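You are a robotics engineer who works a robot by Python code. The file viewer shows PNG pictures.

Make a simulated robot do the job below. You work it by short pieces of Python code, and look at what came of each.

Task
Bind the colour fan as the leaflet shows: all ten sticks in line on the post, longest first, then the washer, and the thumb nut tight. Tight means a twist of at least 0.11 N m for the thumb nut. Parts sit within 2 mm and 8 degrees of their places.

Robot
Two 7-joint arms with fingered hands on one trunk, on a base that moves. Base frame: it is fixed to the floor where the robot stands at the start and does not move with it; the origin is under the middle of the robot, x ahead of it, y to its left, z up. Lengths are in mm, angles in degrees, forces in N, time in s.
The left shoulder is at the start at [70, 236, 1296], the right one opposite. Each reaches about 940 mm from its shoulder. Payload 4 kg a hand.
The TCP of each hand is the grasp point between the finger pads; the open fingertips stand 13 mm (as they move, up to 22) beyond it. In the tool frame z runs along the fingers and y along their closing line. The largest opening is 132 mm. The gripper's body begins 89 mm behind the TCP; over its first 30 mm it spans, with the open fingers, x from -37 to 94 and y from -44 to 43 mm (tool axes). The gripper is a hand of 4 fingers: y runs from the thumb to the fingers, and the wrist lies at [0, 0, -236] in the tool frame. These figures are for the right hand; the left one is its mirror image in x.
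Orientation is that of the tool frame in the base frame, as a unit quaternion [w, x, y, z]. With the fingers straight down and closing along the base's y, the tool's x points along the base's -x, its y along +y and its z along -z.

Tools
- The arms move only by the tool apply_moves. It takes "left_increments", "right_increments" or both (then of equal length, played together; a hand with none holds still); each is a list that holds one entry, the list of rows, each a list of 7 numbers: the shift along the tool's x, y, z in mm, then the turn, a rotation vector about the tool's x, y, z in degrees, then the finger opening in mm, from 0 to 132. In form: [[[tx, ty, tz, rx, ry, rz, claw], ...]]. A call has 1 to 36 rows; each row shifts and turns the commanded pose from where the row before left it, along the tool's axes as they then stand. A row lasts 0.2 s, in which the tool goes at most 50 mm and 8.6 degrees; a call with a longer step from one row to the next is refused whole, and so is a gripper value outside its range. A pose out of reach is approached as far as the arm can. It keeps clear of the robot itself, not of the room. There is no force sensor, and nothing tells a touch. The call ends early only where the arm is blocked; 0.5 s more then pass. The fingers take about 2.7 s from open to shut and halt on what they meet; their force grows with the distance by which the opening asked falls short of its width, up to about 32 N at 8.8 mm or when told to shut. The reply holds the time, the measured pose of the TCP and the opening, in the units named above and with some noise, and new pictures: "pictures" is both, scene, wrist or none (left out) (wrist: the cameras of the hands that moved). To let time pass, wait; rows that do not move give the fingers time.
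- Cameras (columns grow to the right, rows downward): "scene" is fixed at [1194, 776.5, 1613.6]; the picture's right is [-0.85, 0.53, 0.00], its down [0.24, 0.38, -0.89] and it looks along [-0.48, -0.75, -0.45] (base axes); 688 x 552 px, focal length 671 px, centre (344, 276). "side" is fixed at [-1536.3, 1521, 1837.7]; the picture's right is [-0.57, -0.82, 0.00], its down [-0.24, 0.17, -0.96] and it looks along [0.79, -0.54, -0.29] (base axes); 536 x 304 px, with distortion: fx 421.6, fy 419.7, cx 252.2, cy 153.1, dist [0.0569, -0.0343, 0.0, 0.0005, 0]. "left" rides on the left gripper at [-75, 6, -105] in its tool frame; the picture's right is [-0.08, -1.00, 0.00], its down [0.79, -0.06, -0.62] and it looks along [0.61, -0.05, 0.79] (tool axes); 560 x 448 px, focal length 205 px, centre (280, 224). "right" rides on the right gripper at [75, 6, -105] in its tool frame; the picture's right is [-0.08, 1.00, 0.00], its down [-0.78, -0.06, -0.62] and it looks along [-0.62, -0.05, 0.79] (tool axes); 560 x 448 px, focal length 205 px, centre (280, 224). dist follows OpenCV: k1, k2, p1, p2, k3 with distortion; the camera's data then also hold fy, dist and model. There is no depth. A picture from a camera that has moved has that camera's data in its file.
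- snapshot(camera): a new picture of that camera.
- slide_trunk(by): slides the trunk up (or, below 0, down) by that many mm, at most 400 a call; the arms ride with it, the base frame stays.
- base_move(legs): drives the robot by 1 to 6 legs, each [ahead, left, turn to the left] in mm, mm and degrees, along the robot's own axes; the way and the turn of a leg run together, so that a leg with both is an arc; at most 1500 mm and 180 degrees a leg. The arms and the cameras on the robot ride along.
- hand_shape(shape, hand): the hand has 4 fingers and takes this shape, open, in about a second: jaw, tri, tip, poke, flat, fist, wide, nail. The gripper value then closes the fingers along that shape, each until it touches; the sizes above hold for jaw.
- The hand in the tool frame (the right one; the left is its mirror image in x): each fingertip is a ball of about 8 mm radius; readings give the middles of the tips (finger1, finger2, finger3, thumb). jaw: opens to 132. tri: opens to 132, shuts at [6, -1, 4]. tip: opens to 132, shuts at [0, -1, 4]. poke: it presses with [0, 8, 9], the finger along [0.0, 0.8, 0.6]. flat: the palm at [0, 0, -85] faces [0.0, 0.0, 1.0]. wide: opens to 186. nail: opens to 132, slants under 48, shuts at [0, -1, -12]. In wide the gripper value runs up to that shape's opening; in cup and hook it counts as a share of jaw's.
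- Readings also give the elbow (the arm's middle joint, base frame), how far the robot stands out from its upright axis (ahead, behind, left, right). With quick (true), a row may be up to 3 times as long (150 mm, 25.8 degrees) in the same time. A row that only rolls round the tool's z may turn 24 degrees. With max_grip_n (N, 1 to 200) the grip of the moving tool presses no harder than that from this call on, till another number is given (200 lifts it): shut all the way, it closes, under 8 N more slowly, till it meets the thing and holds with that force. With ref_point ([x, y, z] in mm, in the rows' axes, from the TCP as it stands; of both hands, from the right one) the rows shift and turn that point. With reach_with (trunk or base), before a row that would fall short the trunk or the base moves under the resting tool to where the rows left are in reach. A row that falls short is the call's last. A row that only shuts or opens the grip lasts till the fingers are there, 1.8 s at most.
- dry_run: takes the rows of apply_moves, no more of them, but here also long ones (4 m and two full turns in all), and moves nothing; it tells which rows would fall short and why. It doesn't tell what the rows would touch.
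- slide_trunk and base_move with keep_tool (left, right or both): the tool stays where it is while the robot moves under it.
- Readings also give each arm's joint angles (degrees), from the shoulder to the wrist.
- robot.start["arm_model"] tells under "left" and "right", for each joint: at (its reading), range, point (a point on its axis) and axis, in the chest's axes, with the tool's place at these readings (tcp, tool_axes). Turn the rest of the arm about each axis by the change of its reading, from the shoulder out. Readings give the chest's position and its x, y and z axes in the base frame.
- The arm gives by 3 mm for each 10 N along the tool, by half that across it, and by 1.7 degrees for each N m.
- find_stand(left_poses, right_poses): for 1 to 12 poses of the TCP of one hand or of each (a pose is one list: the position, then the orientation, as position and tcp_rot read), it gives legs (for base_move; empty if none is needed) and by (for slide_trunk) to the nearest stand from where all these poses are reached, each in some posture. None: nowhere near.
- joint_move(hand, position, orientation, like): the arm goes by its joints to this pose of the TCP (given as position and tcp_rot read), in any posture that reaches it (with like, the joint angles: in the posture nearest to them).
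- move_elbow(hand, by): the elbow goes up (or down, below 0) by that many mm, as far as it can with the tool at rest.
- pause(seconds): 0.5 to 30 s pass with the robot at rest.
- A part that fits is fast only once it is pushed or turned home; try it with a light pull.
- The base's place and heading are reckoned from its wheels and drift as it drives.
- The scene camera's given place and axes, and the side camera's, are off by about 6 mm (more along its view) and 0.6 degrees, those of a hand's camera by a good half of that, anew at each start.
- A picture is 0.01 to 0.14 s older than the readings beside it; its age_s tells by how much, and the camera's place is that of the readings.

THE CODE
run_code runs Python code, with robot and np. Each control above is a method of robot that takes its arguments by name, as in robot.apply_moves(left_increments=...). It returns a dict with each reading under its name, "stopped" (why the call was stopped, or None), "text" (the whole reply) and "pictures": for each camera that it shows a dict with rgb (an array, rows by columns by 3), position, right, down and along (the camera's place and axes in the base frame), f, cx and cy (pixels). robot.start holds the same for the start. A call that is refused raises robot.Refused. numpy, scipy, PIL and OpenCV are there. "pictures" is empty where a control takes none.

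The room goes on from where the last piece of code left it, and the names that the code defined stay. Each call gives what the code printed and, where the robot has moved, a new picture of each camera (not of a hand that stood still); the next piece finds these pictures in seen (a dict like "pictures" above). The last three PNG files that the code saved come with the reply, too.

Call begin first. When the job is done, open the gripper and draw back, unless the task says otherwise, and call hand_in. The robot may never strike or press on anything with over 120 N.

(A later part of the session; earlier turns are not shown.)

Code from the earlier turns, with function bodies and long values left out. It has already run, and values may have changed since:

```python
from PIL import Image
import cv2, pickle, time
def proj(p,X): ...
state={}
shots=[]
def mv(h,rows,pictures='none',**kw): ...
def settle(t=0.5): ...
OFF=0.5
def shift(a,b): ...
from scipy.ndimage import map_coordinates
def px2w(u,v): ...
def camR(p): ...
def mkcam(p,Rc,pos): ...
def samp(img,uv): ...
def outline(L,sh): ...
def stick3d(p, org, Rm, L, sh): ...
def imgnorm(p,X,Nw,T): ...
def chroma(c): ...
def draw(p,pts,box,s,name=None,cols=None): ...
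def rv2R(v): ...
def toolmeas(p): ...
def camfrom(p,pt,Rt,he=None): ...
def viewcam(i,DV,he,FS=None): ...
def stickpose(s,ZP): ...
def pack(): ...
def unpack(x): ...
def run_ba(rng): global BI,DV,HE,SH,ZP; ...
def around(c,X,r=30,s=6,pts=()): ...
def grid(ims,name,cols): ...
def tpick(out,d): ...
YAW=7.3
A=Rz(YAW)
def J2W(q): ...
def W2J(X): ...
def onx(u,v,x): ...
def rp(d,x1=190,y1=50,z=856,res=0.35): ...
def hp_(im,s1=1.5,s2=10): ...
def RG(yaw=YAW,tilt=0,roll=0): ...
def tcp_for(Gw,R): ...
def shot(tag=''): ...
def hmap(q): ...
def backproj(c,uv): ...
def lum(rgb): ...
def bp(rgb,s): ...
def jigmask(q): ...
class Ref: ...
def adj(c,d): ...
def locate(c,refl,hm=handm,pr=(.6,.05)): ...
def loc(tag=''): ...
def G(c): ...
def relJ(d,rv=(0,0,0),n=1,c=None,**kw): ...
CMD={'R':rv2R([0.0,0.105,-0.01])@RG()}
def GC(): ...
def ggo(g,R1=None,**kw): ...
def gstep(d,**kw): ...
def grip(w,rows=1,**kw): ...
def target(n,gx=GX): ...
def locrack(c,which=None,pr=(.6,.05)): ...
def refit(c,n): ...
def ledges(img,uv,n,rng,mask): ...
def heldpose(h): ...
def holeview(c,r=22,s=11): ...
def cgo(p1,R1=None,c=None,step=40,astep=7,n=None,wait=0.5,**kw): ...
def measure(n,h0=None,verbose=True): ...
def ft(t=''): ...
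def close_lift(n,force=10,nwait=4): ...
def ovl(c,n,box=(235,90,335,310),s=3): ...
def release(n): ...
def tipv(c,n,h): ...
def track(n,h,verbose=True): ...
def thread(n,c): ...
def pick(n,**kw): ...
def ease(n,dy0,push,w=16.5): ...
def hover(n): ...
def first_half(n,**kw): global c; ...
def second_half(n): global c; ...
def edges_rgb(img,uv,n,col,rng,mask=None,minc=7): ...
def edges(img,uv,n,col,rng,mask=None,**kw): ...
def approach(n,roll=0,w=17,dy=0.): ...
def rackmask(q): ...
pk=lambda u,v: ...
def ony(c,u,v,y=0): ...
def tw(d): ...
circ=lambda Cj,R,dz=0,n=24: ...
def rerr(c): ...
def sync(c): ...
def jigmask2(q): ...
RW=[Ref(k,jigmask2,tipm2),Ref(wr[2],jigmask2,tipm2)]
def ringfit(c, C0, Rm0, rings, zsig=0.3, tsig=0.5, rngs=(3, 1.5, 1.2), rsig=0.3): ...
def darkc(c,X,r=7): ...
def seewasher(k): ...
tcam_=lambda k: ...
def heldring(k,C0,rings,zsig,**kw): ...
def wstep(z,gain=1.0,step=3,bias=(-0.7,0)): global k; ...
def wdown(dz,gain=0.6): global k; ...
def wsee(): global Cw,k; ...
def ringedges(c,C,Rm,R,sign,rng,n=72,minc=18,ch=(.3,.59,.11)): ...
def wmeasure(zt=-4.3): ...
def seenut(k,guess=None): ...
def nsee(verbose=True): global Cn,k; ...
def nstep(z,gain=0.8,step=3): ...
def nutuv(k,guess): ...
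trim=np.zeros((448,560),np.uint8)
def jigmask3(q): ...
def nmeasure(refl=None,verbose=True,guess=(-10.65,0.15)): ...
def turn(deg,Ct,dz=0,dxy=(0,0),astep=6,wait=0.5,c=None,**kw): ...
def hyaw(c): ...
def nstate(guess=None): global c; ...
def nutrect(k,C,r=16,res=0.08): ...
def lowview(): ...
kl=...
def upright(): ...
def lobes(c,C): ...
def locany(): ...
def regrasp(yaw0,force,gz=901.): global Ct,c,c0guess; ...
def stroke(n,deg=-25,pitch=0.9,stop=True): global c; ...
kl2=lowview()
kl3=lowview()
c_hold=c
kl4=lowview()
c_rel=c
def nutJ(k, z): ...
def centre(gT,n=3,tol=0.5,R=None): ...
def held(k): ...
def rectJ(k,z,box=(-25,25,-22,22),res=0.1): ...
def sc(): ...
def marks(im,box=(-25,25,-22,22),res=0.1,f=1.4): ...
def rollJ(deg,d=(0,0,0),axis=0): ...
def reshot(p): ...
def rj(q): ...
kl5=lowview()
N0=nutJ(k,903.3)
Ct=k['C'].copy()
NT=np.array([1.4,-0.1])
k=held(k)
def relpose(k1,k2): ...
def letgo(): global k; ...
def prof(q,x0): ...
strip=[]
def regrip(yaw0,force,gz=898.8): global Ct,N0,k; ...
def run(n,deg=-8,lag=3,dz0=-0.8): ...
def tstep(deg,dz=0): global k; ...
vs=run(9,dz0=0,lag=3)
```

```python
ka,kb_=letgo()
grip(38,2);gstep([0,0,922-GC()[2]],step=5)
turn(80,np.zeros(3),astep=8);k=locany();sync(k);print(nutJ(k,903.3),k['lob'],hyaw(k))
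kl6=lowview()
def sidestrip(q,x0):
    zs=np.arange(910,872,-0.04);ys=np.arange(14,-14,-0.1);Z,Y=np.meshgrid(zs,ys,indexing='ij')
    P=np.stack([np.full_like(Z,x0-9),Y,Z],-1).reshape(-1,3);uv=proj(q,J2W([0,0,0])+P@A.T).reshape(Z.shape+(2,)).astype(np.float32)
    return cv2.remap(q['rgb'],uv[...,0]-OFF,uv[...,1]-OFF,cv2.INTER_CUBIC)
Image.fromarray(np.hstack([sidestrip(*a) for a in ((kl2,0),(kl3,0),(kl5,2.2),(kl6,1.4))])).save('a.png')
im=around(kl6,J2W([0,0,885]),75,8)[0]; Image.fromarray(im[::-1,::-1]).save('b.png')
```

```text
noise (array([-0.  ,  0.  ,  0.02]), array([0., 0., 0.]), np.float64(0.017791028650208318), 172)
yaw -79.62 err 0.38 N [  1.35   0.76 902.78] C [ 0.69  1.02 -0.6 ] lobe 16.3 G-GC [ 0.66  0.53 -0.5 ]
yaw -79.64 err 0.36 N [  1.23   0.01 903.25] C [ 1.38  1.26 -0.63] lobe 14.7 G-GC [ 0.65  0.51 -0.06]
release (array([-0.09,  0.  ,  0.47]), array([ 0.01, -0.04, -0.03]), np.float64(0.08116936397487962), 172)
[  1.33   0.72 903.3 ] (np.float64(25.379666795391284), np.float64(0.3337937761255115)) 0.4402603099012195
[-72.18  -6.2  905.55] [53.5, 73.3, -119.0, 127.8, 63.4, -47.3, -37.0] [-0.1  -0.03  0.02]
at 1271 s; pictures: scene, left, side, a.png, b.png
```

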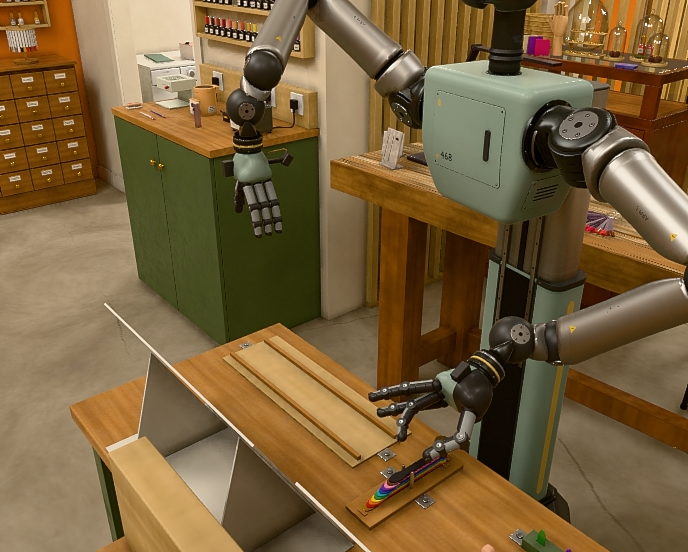

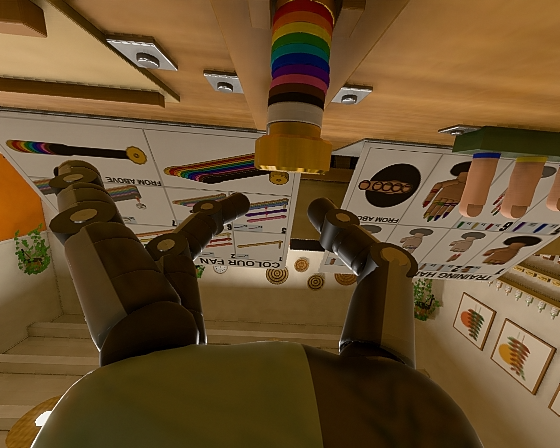

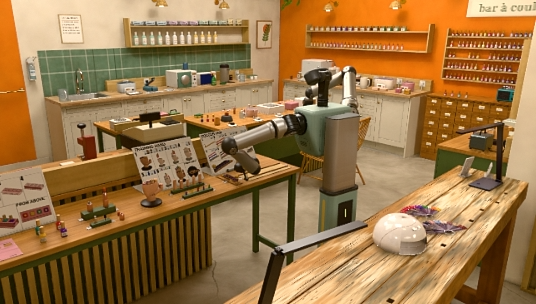

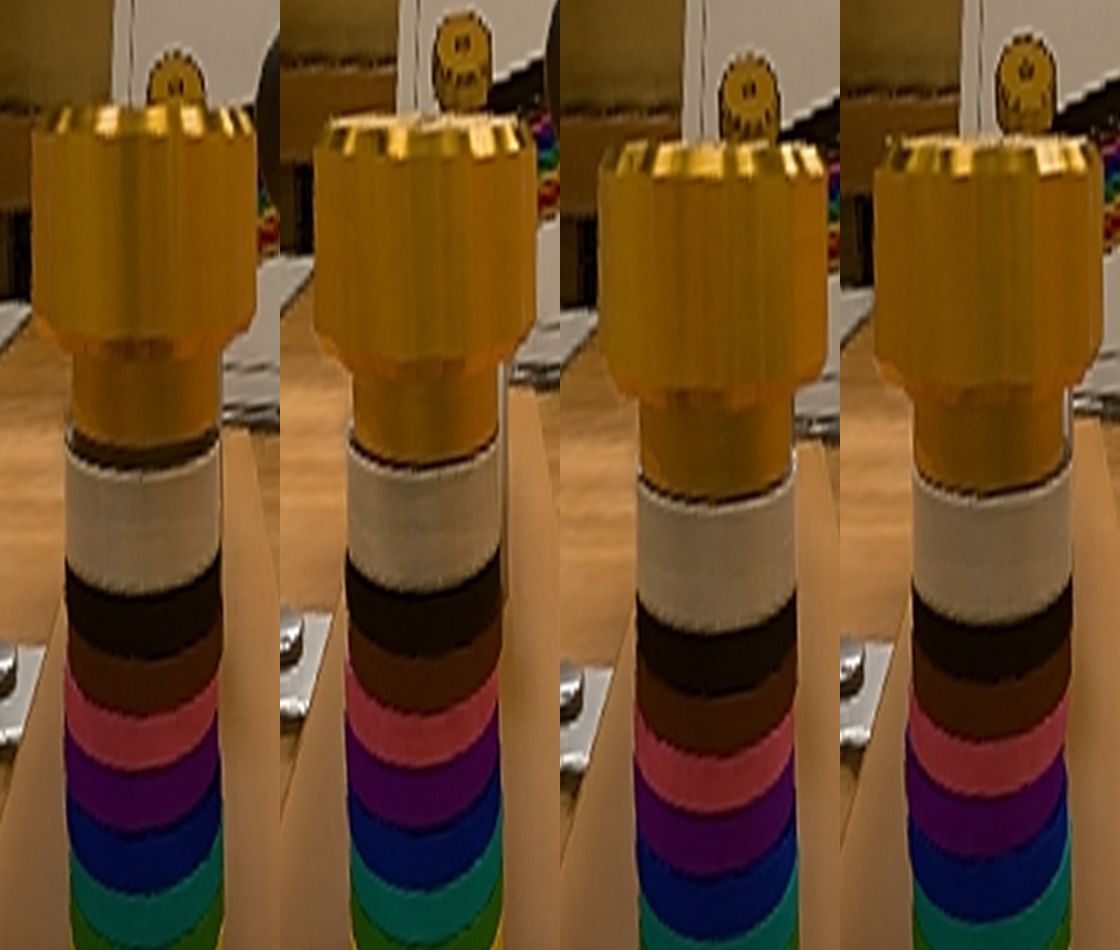

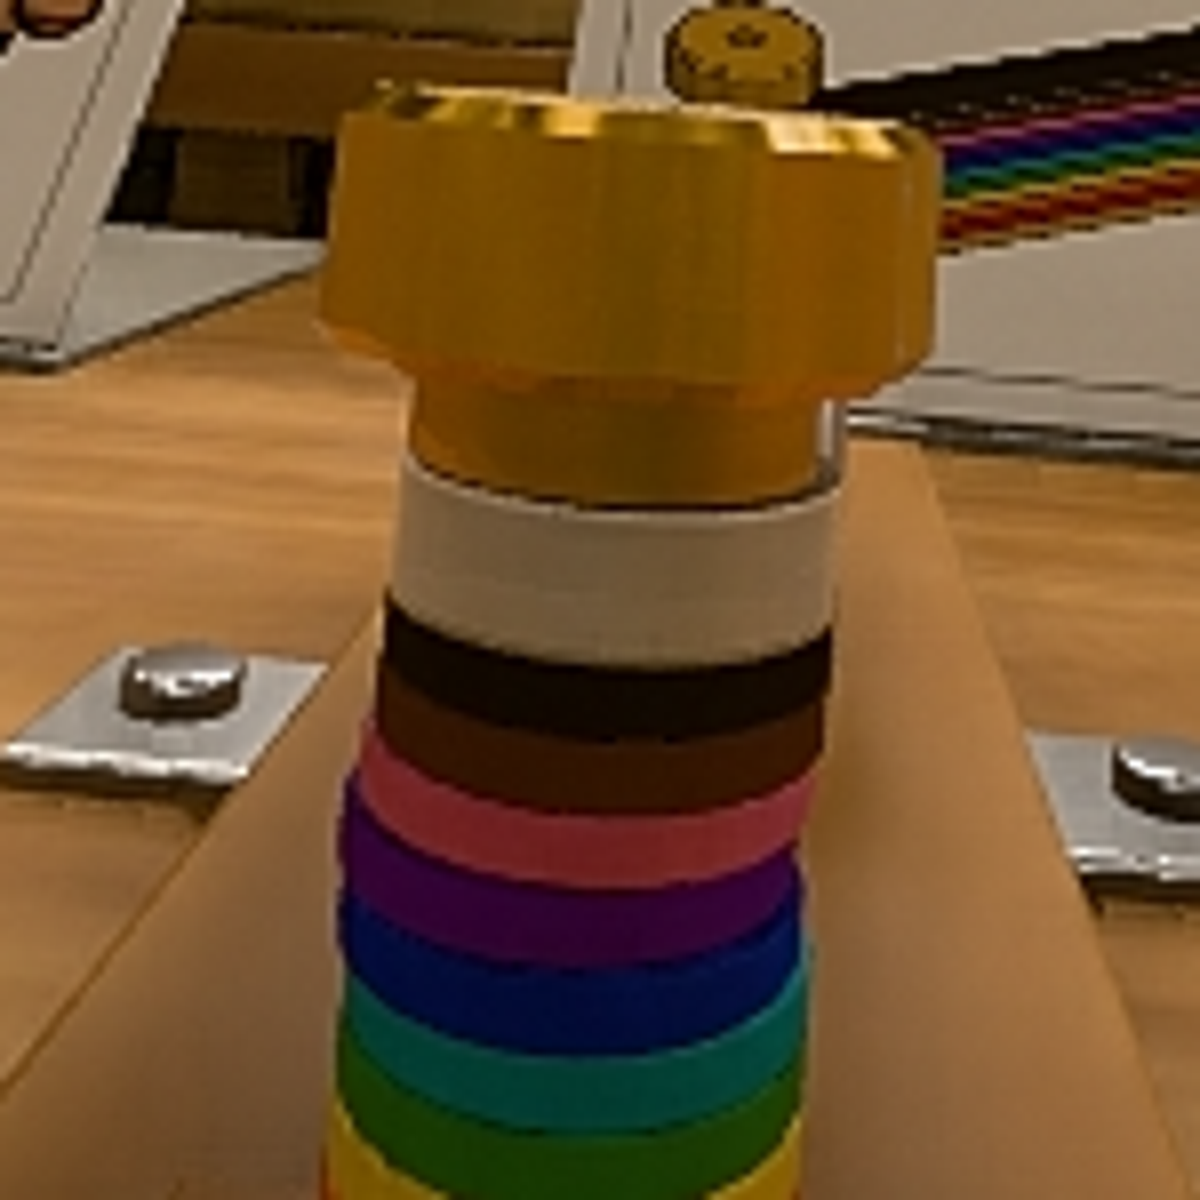

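```python
upright()
ggo([1.3,0.5,922],RG(YAW+20),step=10);k=locany();sync(k)
N0=nutJ(k,903.3);ggo([N0[0],N0[1],899],RG(YAW+20),step=4)
def regrip(yaw0,force,gz=898.8,wait=1.2):
    global k,Ct,N0
    grip(38,2,max_grip_n=10)
    x=CMD['R'][:,0]@A;da=yaw0-np.degrees(np.arctan2(x[1],x[0]))
    if abs(da)>0.5:
        gstep([0,0,3],step=3);turn(da,np.array([0,0,0.]),astep=8)
    k=locany();N0=nutJ(k,903.3);print('N0',N0,k['lob'],hyaw(k))
    yv=CMD['R'][:,1]@A
    k=centre([N0[0]-0.6*yv[0],N0[1]-0.6*yv[1],gz])
    N0=nutJ(k,903.3);print(G(k),N0,k['C'],k['lob'],hyaw(k))
    grip(31,1,max_grip_n=force)
    mv('left',[[0,0,0,0,0,0,0]]*2,max_grip_n=force);settle(wait);ft('gripped')
    k=locany();print(G(k),nutJ(k,903.3),k['C'],k['lob'],hyaw(k))
    Ct=k['C'].copy();k=held(k)
regrip(20,3,wait=2.5)
vs=run(5,deg=-7,dz0=0,lag=8)
grid(vs,'a.png',3)
draw(k,[],(200,130,420,310),5,'c.png')
```

```text
[95.9, 65.1, -99.8, 109.9, -81.8, 2.7, 52.4] [-0.16 -0.27  0.03] [-0.06  0.71  0.87]
N0 [  1.5    0.97 903.3 ] (np.float64(7.173318003937143), np.float64(0.27611122103556907)) 19.682541051945734
[  1.2    1.12 898.43] [  1.61   1.   903.3 ] [ 0.34  0.4  -0.8 ] (np.float64(6.882444827626226), np.float64(0.3217376618241618)) 19.644477712760732
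gripped 1289.8 21.4 [[-23.5, 91.4, -3.5], [-0.1, 18.4, 4.7], [21.9, 91.1, -3.0], [-0.2, -21.0, 3.2]]
[  1.52   1.62 898.65] [  1.7    2.57 903.3 ] [ 0.48 -0.69 -0.64] (np.float64(6.817891917947269), np.float64(0.3347322430715841)) 19.66545977121163
yaw 19.67 err -0.33 N [  1.71   2.57 903.29] C [ 0.49 -0.7  -0.63] lobe 6.8 G-GC [ 1.52 -0.25 -1.46]
yaw 12.78 err -0.22 N [  2.17   1.57 902.84] C [-0.29 -0.61 -0.63] lobe 13.1 G-GC [ 2.93 -0.2  -1.91]
yaw 5.84 err -0.16 N [  2.52   1.04 902.66] C [ 0.4  -0.46 -0.66] lobe 16.3 G-GC [ 2.96  0.05 -2.12]
lag
at 1292 s; pictures: scene, left, side, a.png, c.png
```

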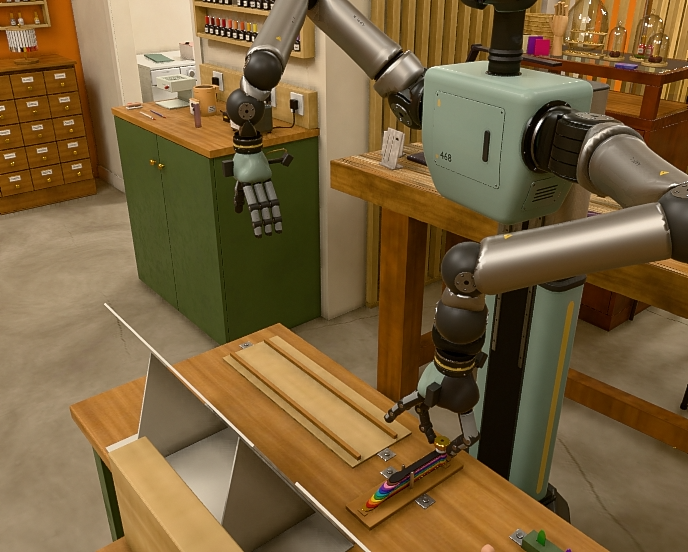

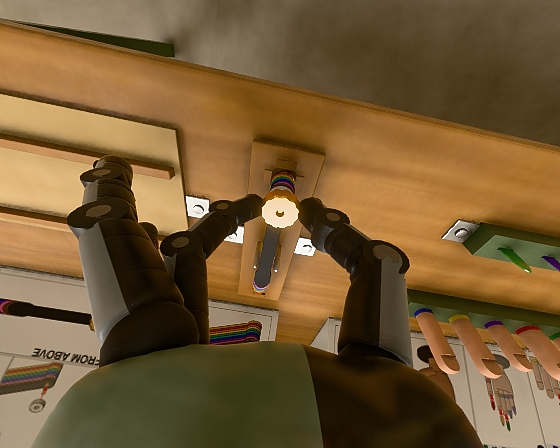

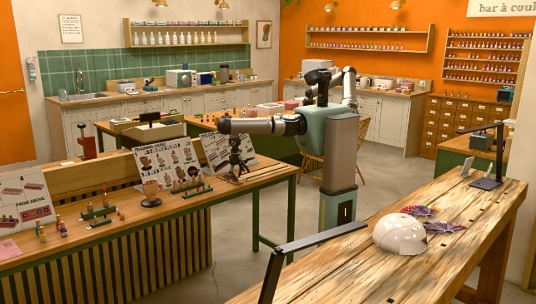

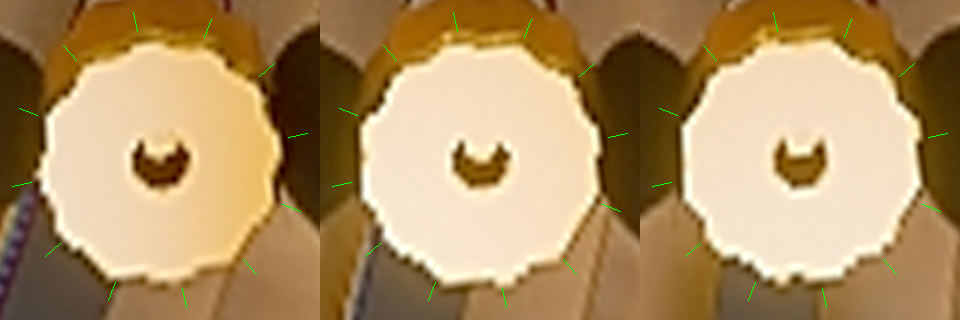

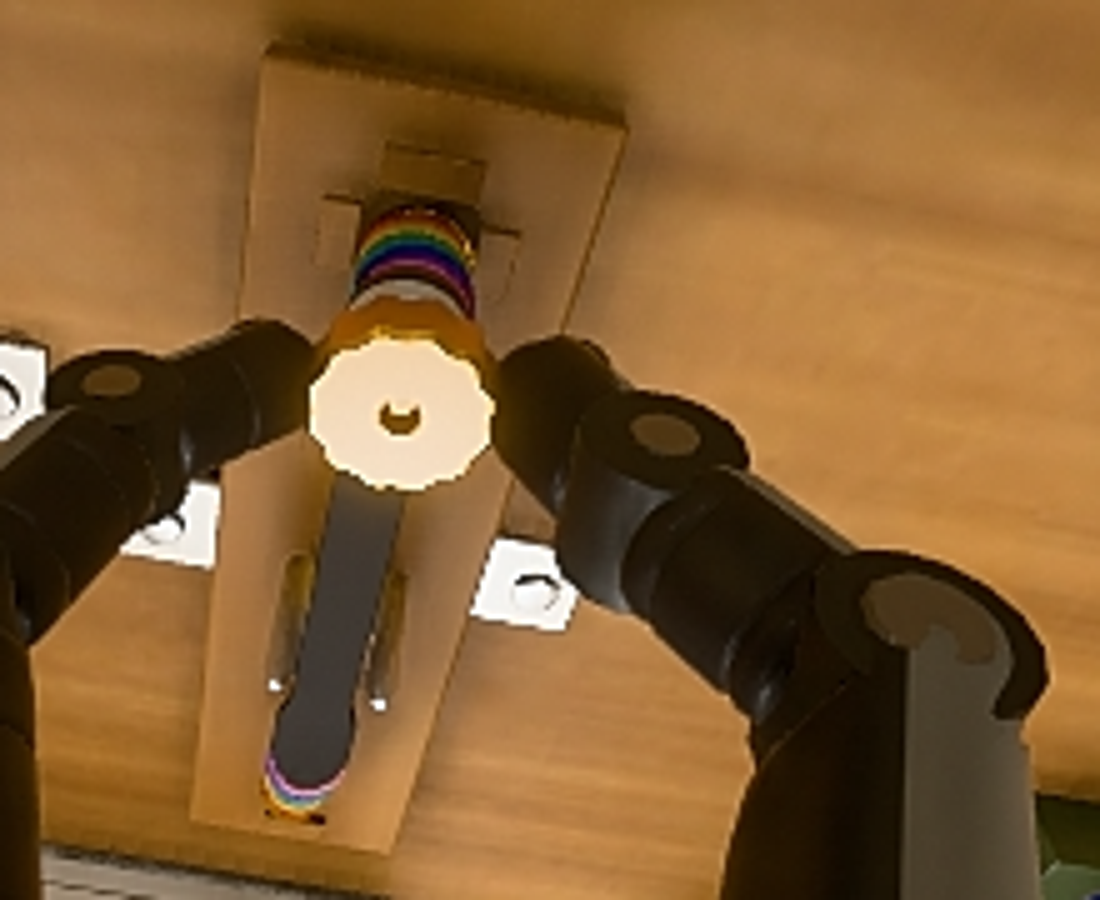

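```python
vs=run(4,deg=-7,dz0=0,lag=9)
grid(vs,'a.png',3)
draw(k,[],(200,130,420,310),5,'c.png')
```

```text
yaw -1.28 err -0.28 N [  1.71   0.54 902.17] C [ 0.58 -0.58 -0.66] lobe 19.0 G-GC [ 2.56  0.02 -2.62]
yaw -8.23 err -0.23 N [  1.19   0.51 902.36] C [ 1.17 -0.48 -0.66] lobe 18.9 G-GC [ 1.63  0.49 -2.43]
yaw -15.02 err -0.02 N [  0.67   0.08 903.3 ] C [ 0.52 -0.54 -0.62] lobe 19.6 G-GC [ 1.65  0.21 -1.44]
yaw -22.14 err -0.14 N [  2.35  -0.33 902.65] C [ 0.34 -0.37 -0.62] lobe 20.3 G-GC [ 3.23 -0.02 -2.09]
at 1298 s; pictures: scene, left, side, a.png, c.png
```

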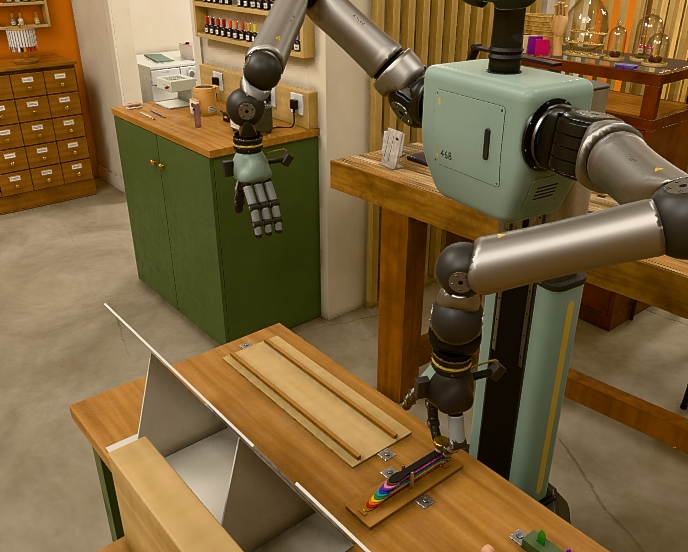

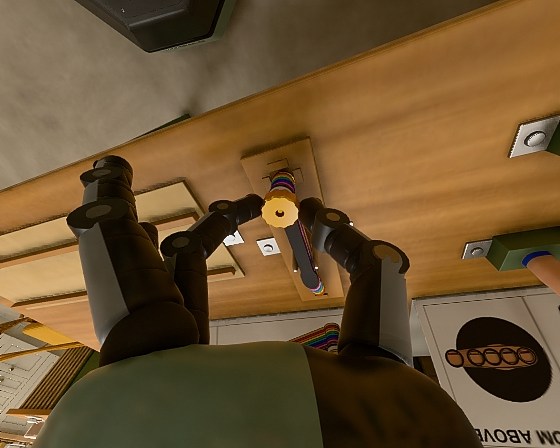

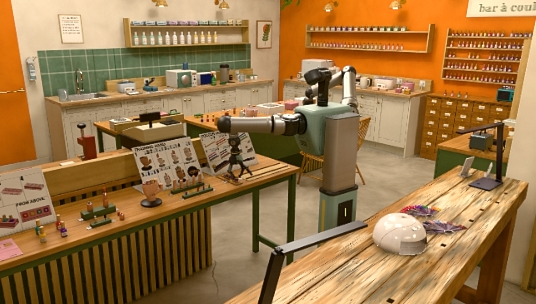

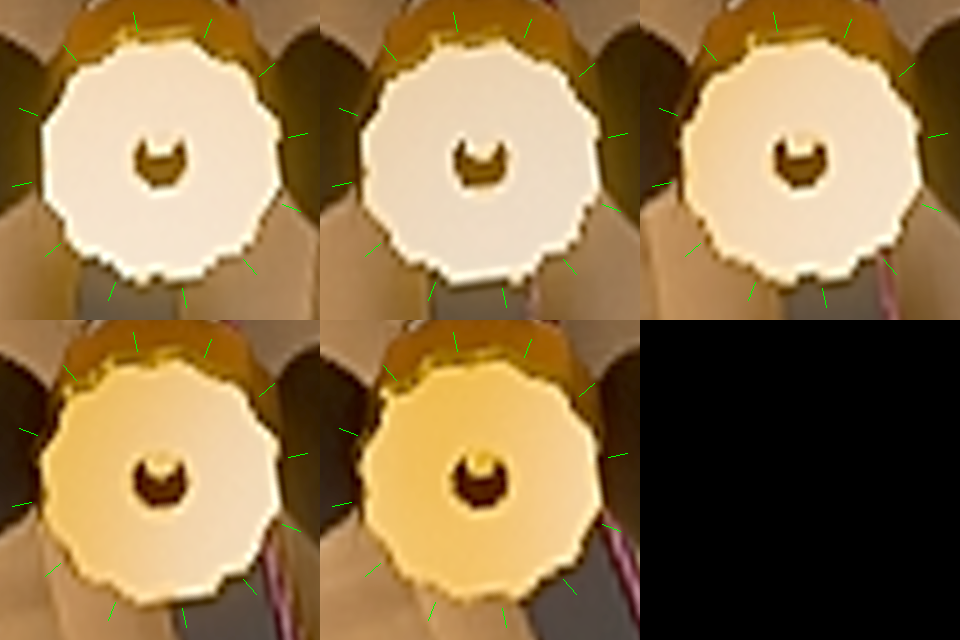

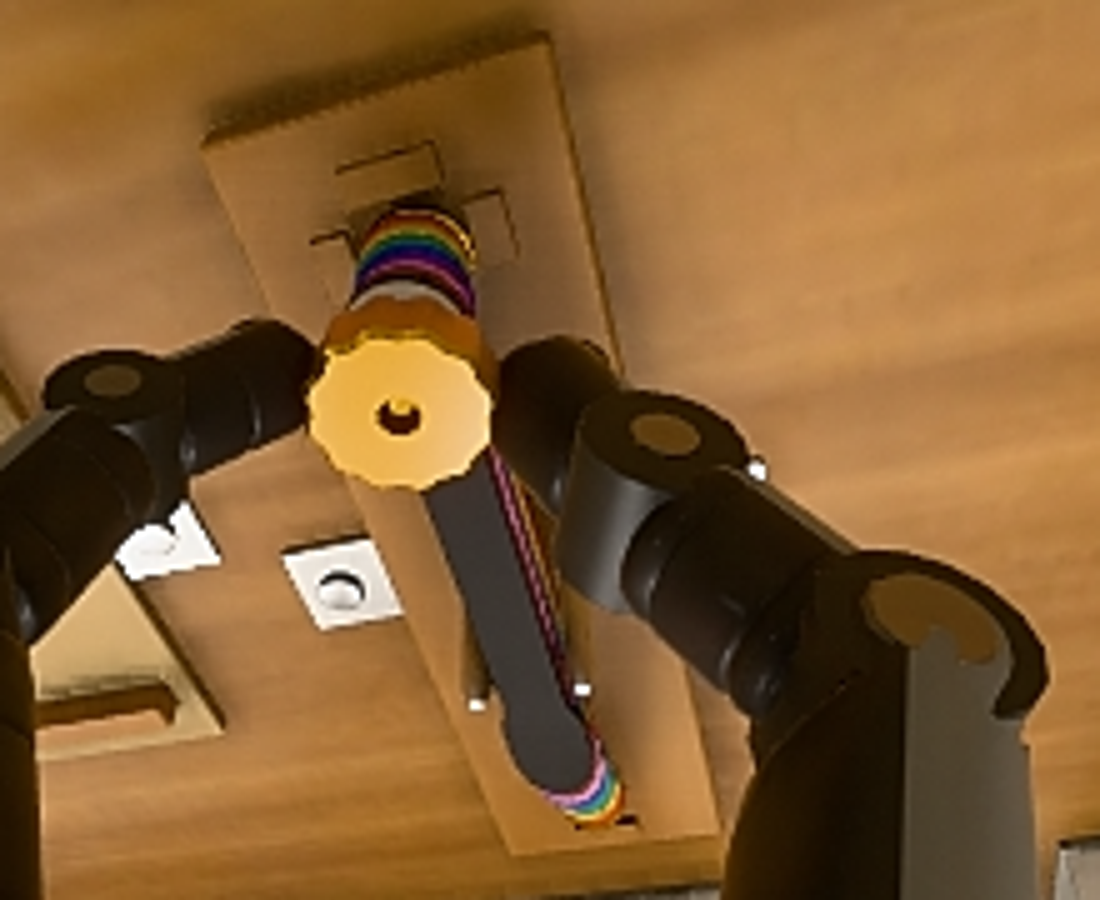

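```python
e=NT-k['N'][:2]
turn(-7,Ct,dxy=np.clip(0.5*e,-0.8,0.8),astep=3,wait=0)
q=[shot()];t=[state['time']] if 'time' in state else [0]
for w in (0.5,0.5,1.0,2.0):
    settle(w);q.append(shot())
q=[locate(x,RW,trim) for x in q]
for x in q:held(x)
for x in q[:-1]:print(relpose(x,q[-1])[:2])
k=q[-1]
ka,kb_=letgo()
```

```text
yaw -29.17 err -0.17 N [  0.92   0.55 903.08] C [ 0.54 -0.47 -0.62] lobe 20.6 G-GC [ 2.08  0.72 -1.66]
yaw -29.15 err -0.15 N [  0.92   0.63 903.  ] C [ 0.57 -0.5  -0.62] lobe 20.6 G-GC [ 2.03  0.79 -1.74]
yaw -29.15 err -0.15 N [  0.89   0.68 903.  ] C [ 0.54 -0.53 -0.62] lobe 20.3 G-GC [ 2.01  0.79 -1.74]
yaw -29.16 err -0.16 N [  0.91   0.67 902.99] C [ 0.54 -0.52 -0.62] lobe 19.9 G-GC [ 2.04  0.79 -1.75]
yaw -29.16 err -0.16 N [  0.94   0.67 902.99] C [ 0.52 -0.5  -0.62] lobe 19.8 G-GC [ 2.09  0.79 -1.75]
(array([-0.05,  0.14, -0.08]), array([-0.01,  0.02,  0.02]))
(array([-0.01, -0.  , -0.01]), array([ 0.  ,  0.  , -0.01]))
(array([ 0.01, -0.05,  0.01]), array([ 0.  ,  0.01, -0.  ]))
(array([-0.01, -0.03,  0.  ]), array([ 0.,  0., -0.]))
noise (array([-0., -0.,  0.]), array([-0.,  0.,  0.]), np.float64(0.00761080806728387), 156)
yaw -29.17 err -0.17 N [  0.88   0.78 902.94] C [ 0.52 -0.5  -0.62] lobe 19.8 G-GC [ 2.03  0.91 -1.8 ]
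yaw -29.18 err -0.19 N [  0.64   0.65 903.19] C [-0.25 -0.45 -0.62] lobe 19.4 G-GC [ 2.48  0.45 -1.55]
release (array([ 0.43, -0.46,  0.17]), array([ 0.02, -0.03, -0.04]), np.float64(0.09756712099388665), 156)
at 1306 s; pictures: scene, left, side
```

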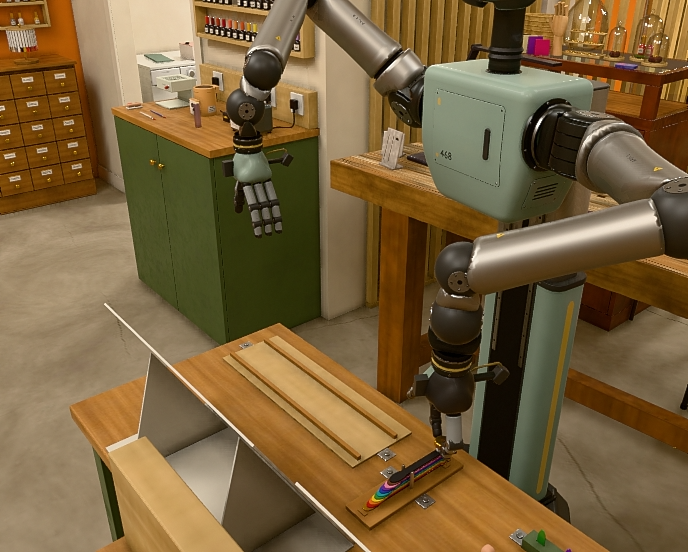

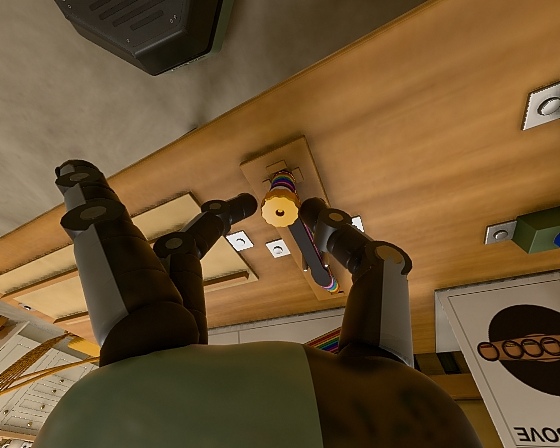

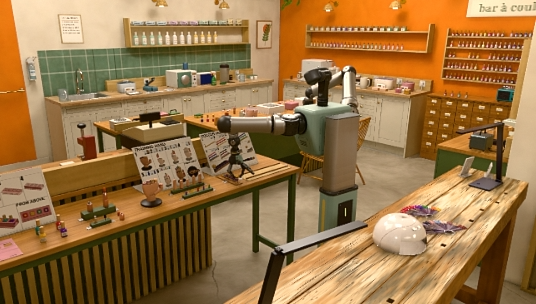

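```python
best=[]
for i,p in enumerate(shots):
    if p['cam']!='left':continue
    q=reshot(p);pos=W2J(q['position']);al=np.array(q['along'])@A
    if al[0]>0.7 and pos[0]>-20:best.append((i,pos.round(0).tolist(),al.round(2).tolist(),p['tag']))
print(best[:40])
print([(i,p['tag']) for i,p in enumerate(shots[:40])])
```

```text
[(1, [1.0, -185.0, 1047.0], [1.0, 0.03, -0.03], 'leaflet2'), (2, [33.0, -292.0, 1080.0], [0.96, 0.02, -0.28], 'leaflet3')]
[(0, 'leaflet'), (1, 'leaflet2'), (2, 'leaflet3'), (3, 'cal'), (4, 'cal'), (5, 'cal'), (6, 'cal'), (7, 'cal'), (8, 'cal'), (9, 'cal'), (10, 'cal'), (11, 'cal'), (12, 'cal'), (13, 't'), (14, 't'), (15, 't'), (16, 't'), (17, 't'), (18, 't'), (19, 't'), (20, 't'), (21, 't'), (22, 't'), (23, 't'), (24, 't'), (25, 't'), (26, 't'), (27, 'jig'), (28, 'jig'), (29, 'jig'), (30, 'jig'), (31, 'jig'), (32, 'jig'), (33, 'jig'), (34, 'jig'), (35, 'tip'), (36, 'tri'), (37, 'nail'), (38, 'jaw'), (39, 'ref')]
at 1306 s; pictures: none, as the robot has not moved
```

```python
Image.fromarray(shots[1]['rgb'][::-1,::-1]).resize((1680,1344),Image.LANCZOS).save('a.png')
Image.fromarray(shots[2]['rgb'][::-1,::-1]).resize((1680,1344),Image.LANCZOS).save('b.png')
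```

```text
at 1306 s; pictures: a.png, b.png
```

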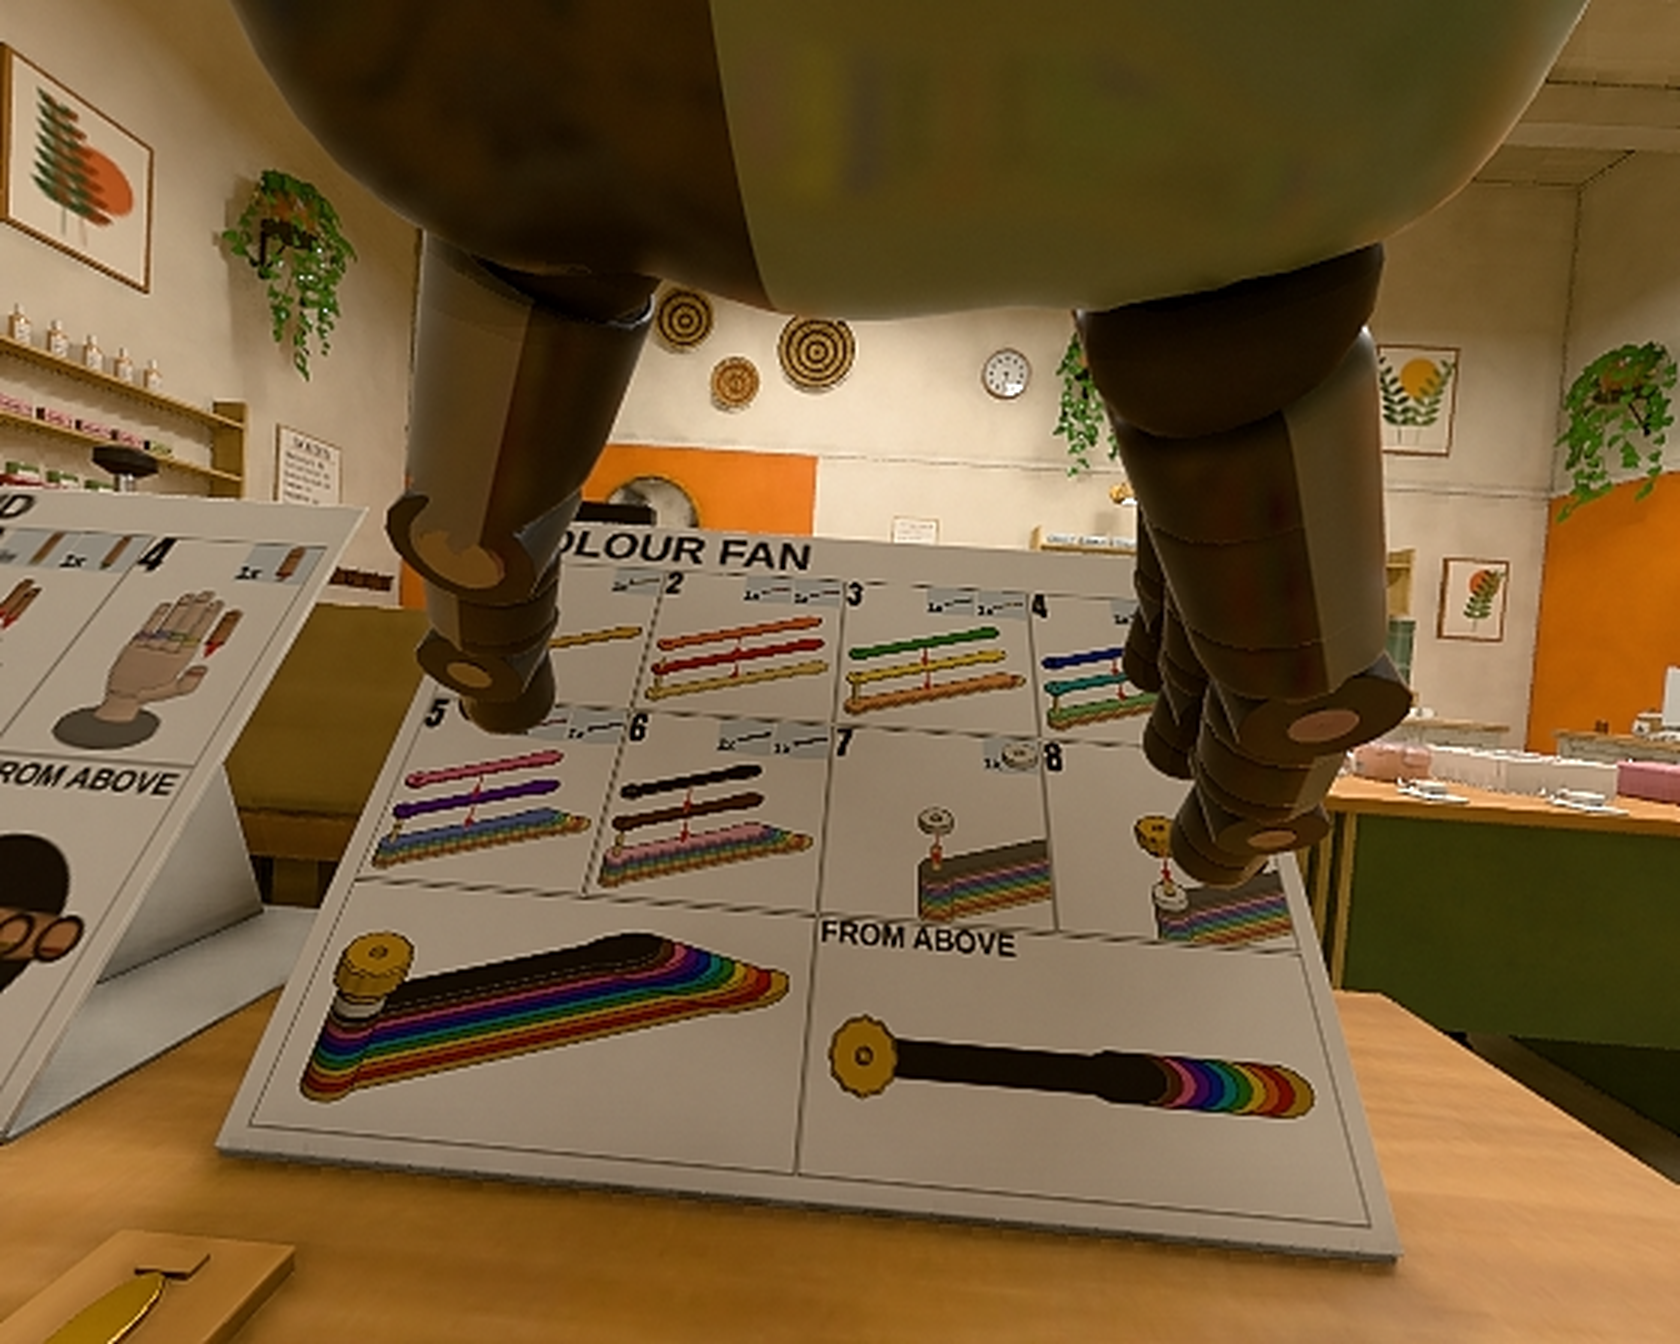

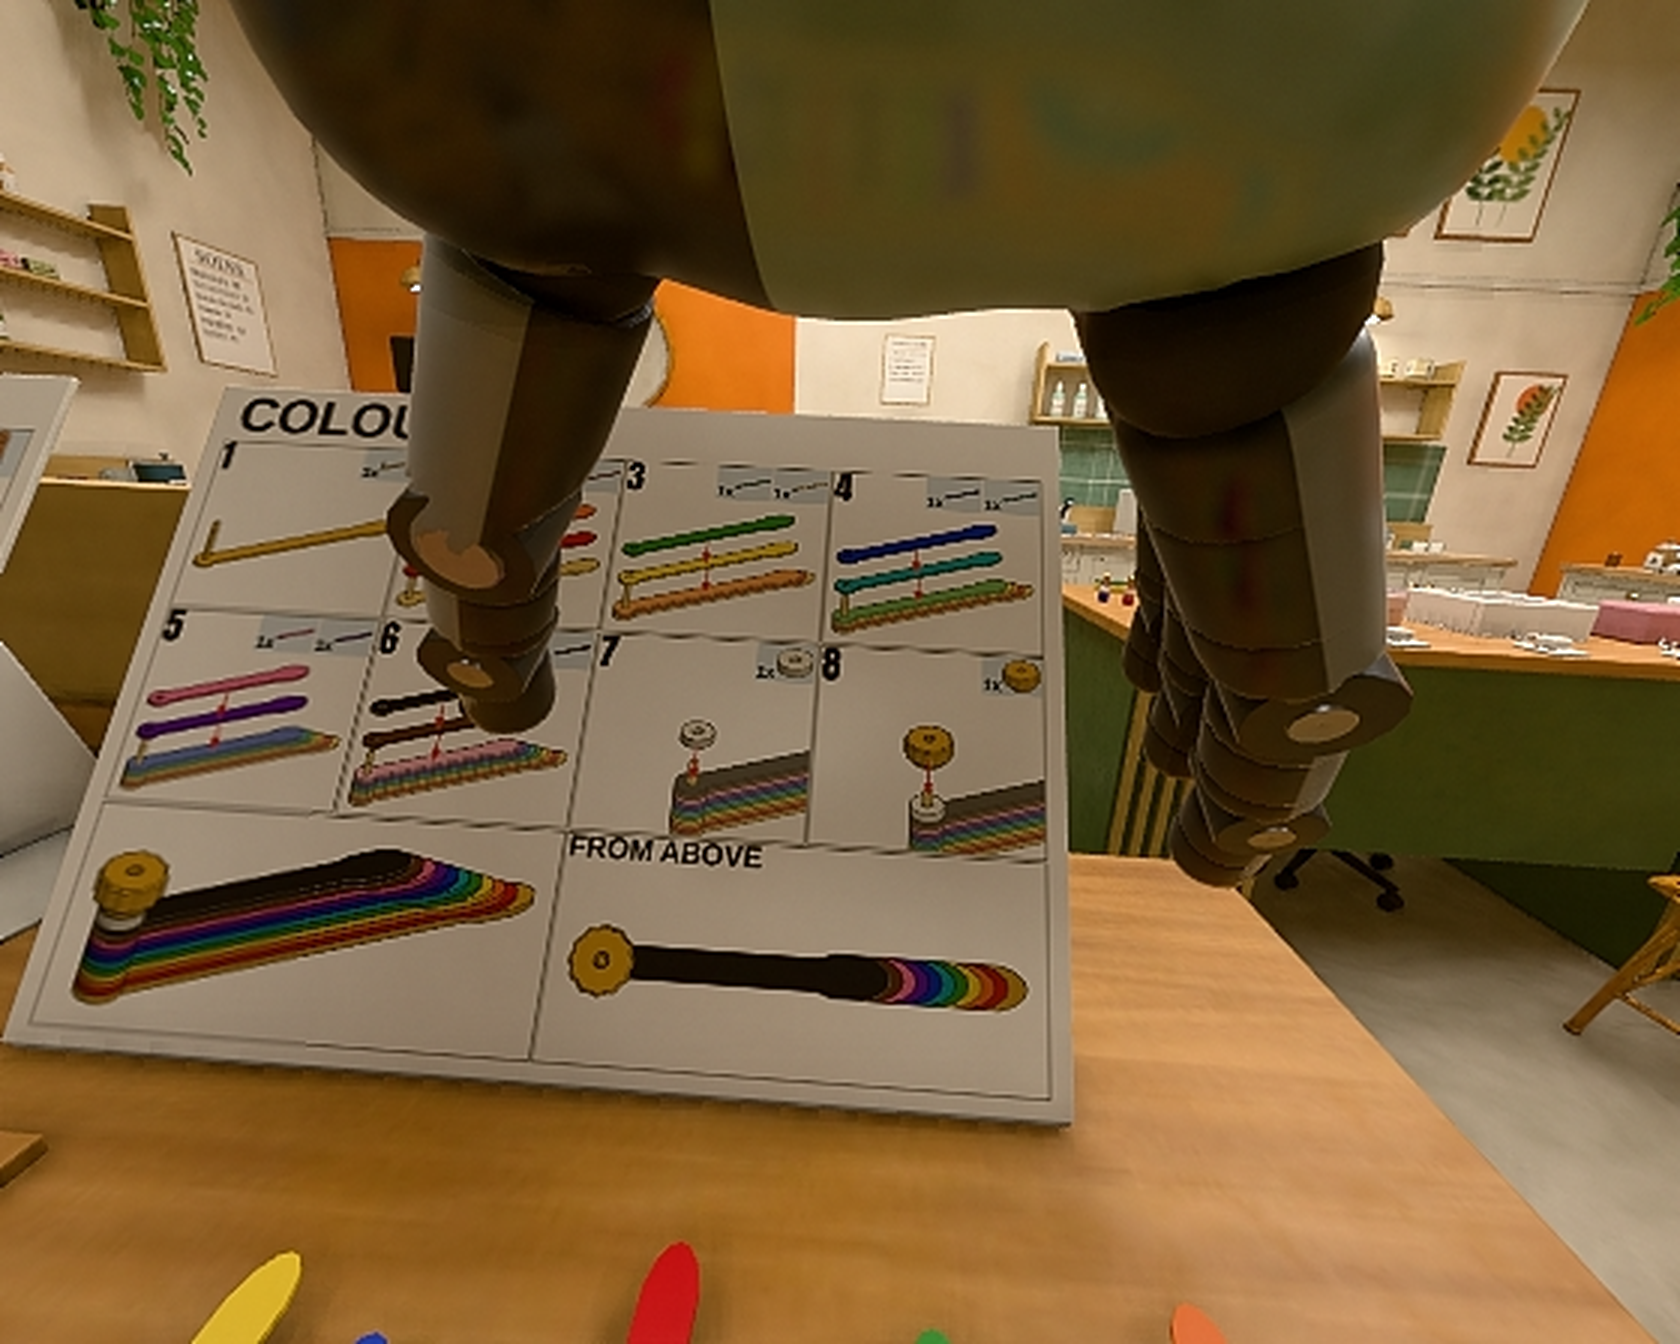

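```python
def run(n,deg=-12,lag=6,press=0.7):
    l0=k['lob'][0];gz=G(k)[2]-press;vs=[nutrect(k,k['C'],res=0.1)]
    for i in range(n):
        l1=k['lob'][0]
        tstep(deg,dz=np.clip(0.6*(gz-G(k)[2]),-0.8,0.8));vs.append(nutrect(k,k['C'],res=0.1))
        if abs((k['lob'][0]-l1+15)%30-15)>lag:print('lag');break
    return vs
NT=np.array([1.3,0.1])
regrip(72,7,wait=2.0)
vs=run(14,deg=-11,lag=5)
grid(vs,'a.png',5)
draw(k,[],(200,130,420,310),5,'c.png')
```

```text
N0 [  0.45   0.87 903.3 ] (np.float64(8.733077462022704), np.float64(0.3275788977204772)) 71.5736259773084
[ -0.28   1.   897.71] [  0.76   0.6  903.3 ] [-0.05  1.3  -1.46] (np.float64(8.628351752553613), np.float64(0.3061020282299962)) 71.48339024416002
gripped 1320.9 20.8 [[-22.5, 87.5, -1.3], [0.2, 18.3, 5.0], [22.7, 77.4, 3.8], [0.2, -18.3, 4.0]]
[ -0.28   0.92 897.54] [  0.66   0.51 903.3 ] [-0.08  1.22 -1.64] (np.float64(9.644422832735811), np.float64(0.3289145820461021)) 71.46288419387874
yaw 71.46 err -0.54 N [  0.65   0.47 903.37] C [-0.13  1.23 -1.71] lobe 9.7 G-GC [ 1.93 -0.4  -2.26]
yaw 60.75 err -0.25 N [  1.57  -0.08 903.57] C [-0.28  1.21 -1.67] lobe 12.0 G-GC [ 2.62 -0.66 -1.6 ]
yaw 49.45 err -0.55 N [  1.15  -0.51 903.24] C [-0.17  1.27 -1.63] lobe 12.3 G-GC [ 2.23 -1.24 -1.33]
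yaw 38.75 err -0.25 N [  1.73   1.38 902.77] C [ 0.06  1.17 -1.63] lobe 13.6 G-GC [ 2.64  0.13 -1.4 ]
yaw 27.95 err -0.05 N [  1.63   0.93 903.13] C [-0.03  1.2  -1.63] lobe 13.7 G-GC [ 2.84  0.4  -0.94]
yaw 16.84 err -0.17 N [  1.72   0.92 903.46] C [ 0.59  1.33 -1.66] lobe 14.3 G-GC [ 2.45  0.74 -0.33]
yaw 6.04 err 0.04 N [  1.76   0.69 902.99] C [ 0.13  1.13 -1.63] lobe 13.9 G-GC [ 3.13  0.9  -0.26]
yaw -5.09 err -0.09 N [  2.09   0.34 902.08] C [ 0.74  1.06 -1.64] lobe 15.4 G-GC [ 3.07  0.89 -0.93]
yaw -16.11 err -0.11 N [  1.42  -0.2  902.92] C [ 0.81  1.03 -1.64] lobe 15.4 G-GC [ 2.72  0.6  -0.4 ]
yaw -27.32 err -0.32 N [  0.88  -0.78 902.63] C [ 0.2   1.06 -1.64] lobe 16.4 G-GC [ 2.87 -0.21 -0.49]
yaw -38.02 err -0.02 N [  1.    -1.01 902.17] C [ 0.45  1.09 -1.64] lobe 15.9 G-GC [ 2.57 -0.64 -0.93]
yaw -49.01 err -0.01 N [  1.44  -0.42 902.2 ] C [ 0.31  1.15 -1.63] lobe 17.0 G-GC [ 3.01 -0.57 -1.16]
yaw -60.18 err -0.18 N [  0.31   0.12 902.94] C [-0.01  1.13 -1.63] lobe 19.0 G-GC [ 2.17 -0.52 -0.65]
yaw -70.76 err 0.24 N [  0.85   0.12 902.74] C [-0.12  1.18 -1.63] lobe 19.6 G-GC [ 2.32 -0.58 -0.64]
yaw -82.22 err -0.22 N [  1.78  -0.57 903.55] C [-0.23  1.36 -1.59] lobe 26.8 G-GC [ 3.22 -1.33  0.29]
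lag
at 1350 s; pictures: scene, left, side, a.png, c.png
```

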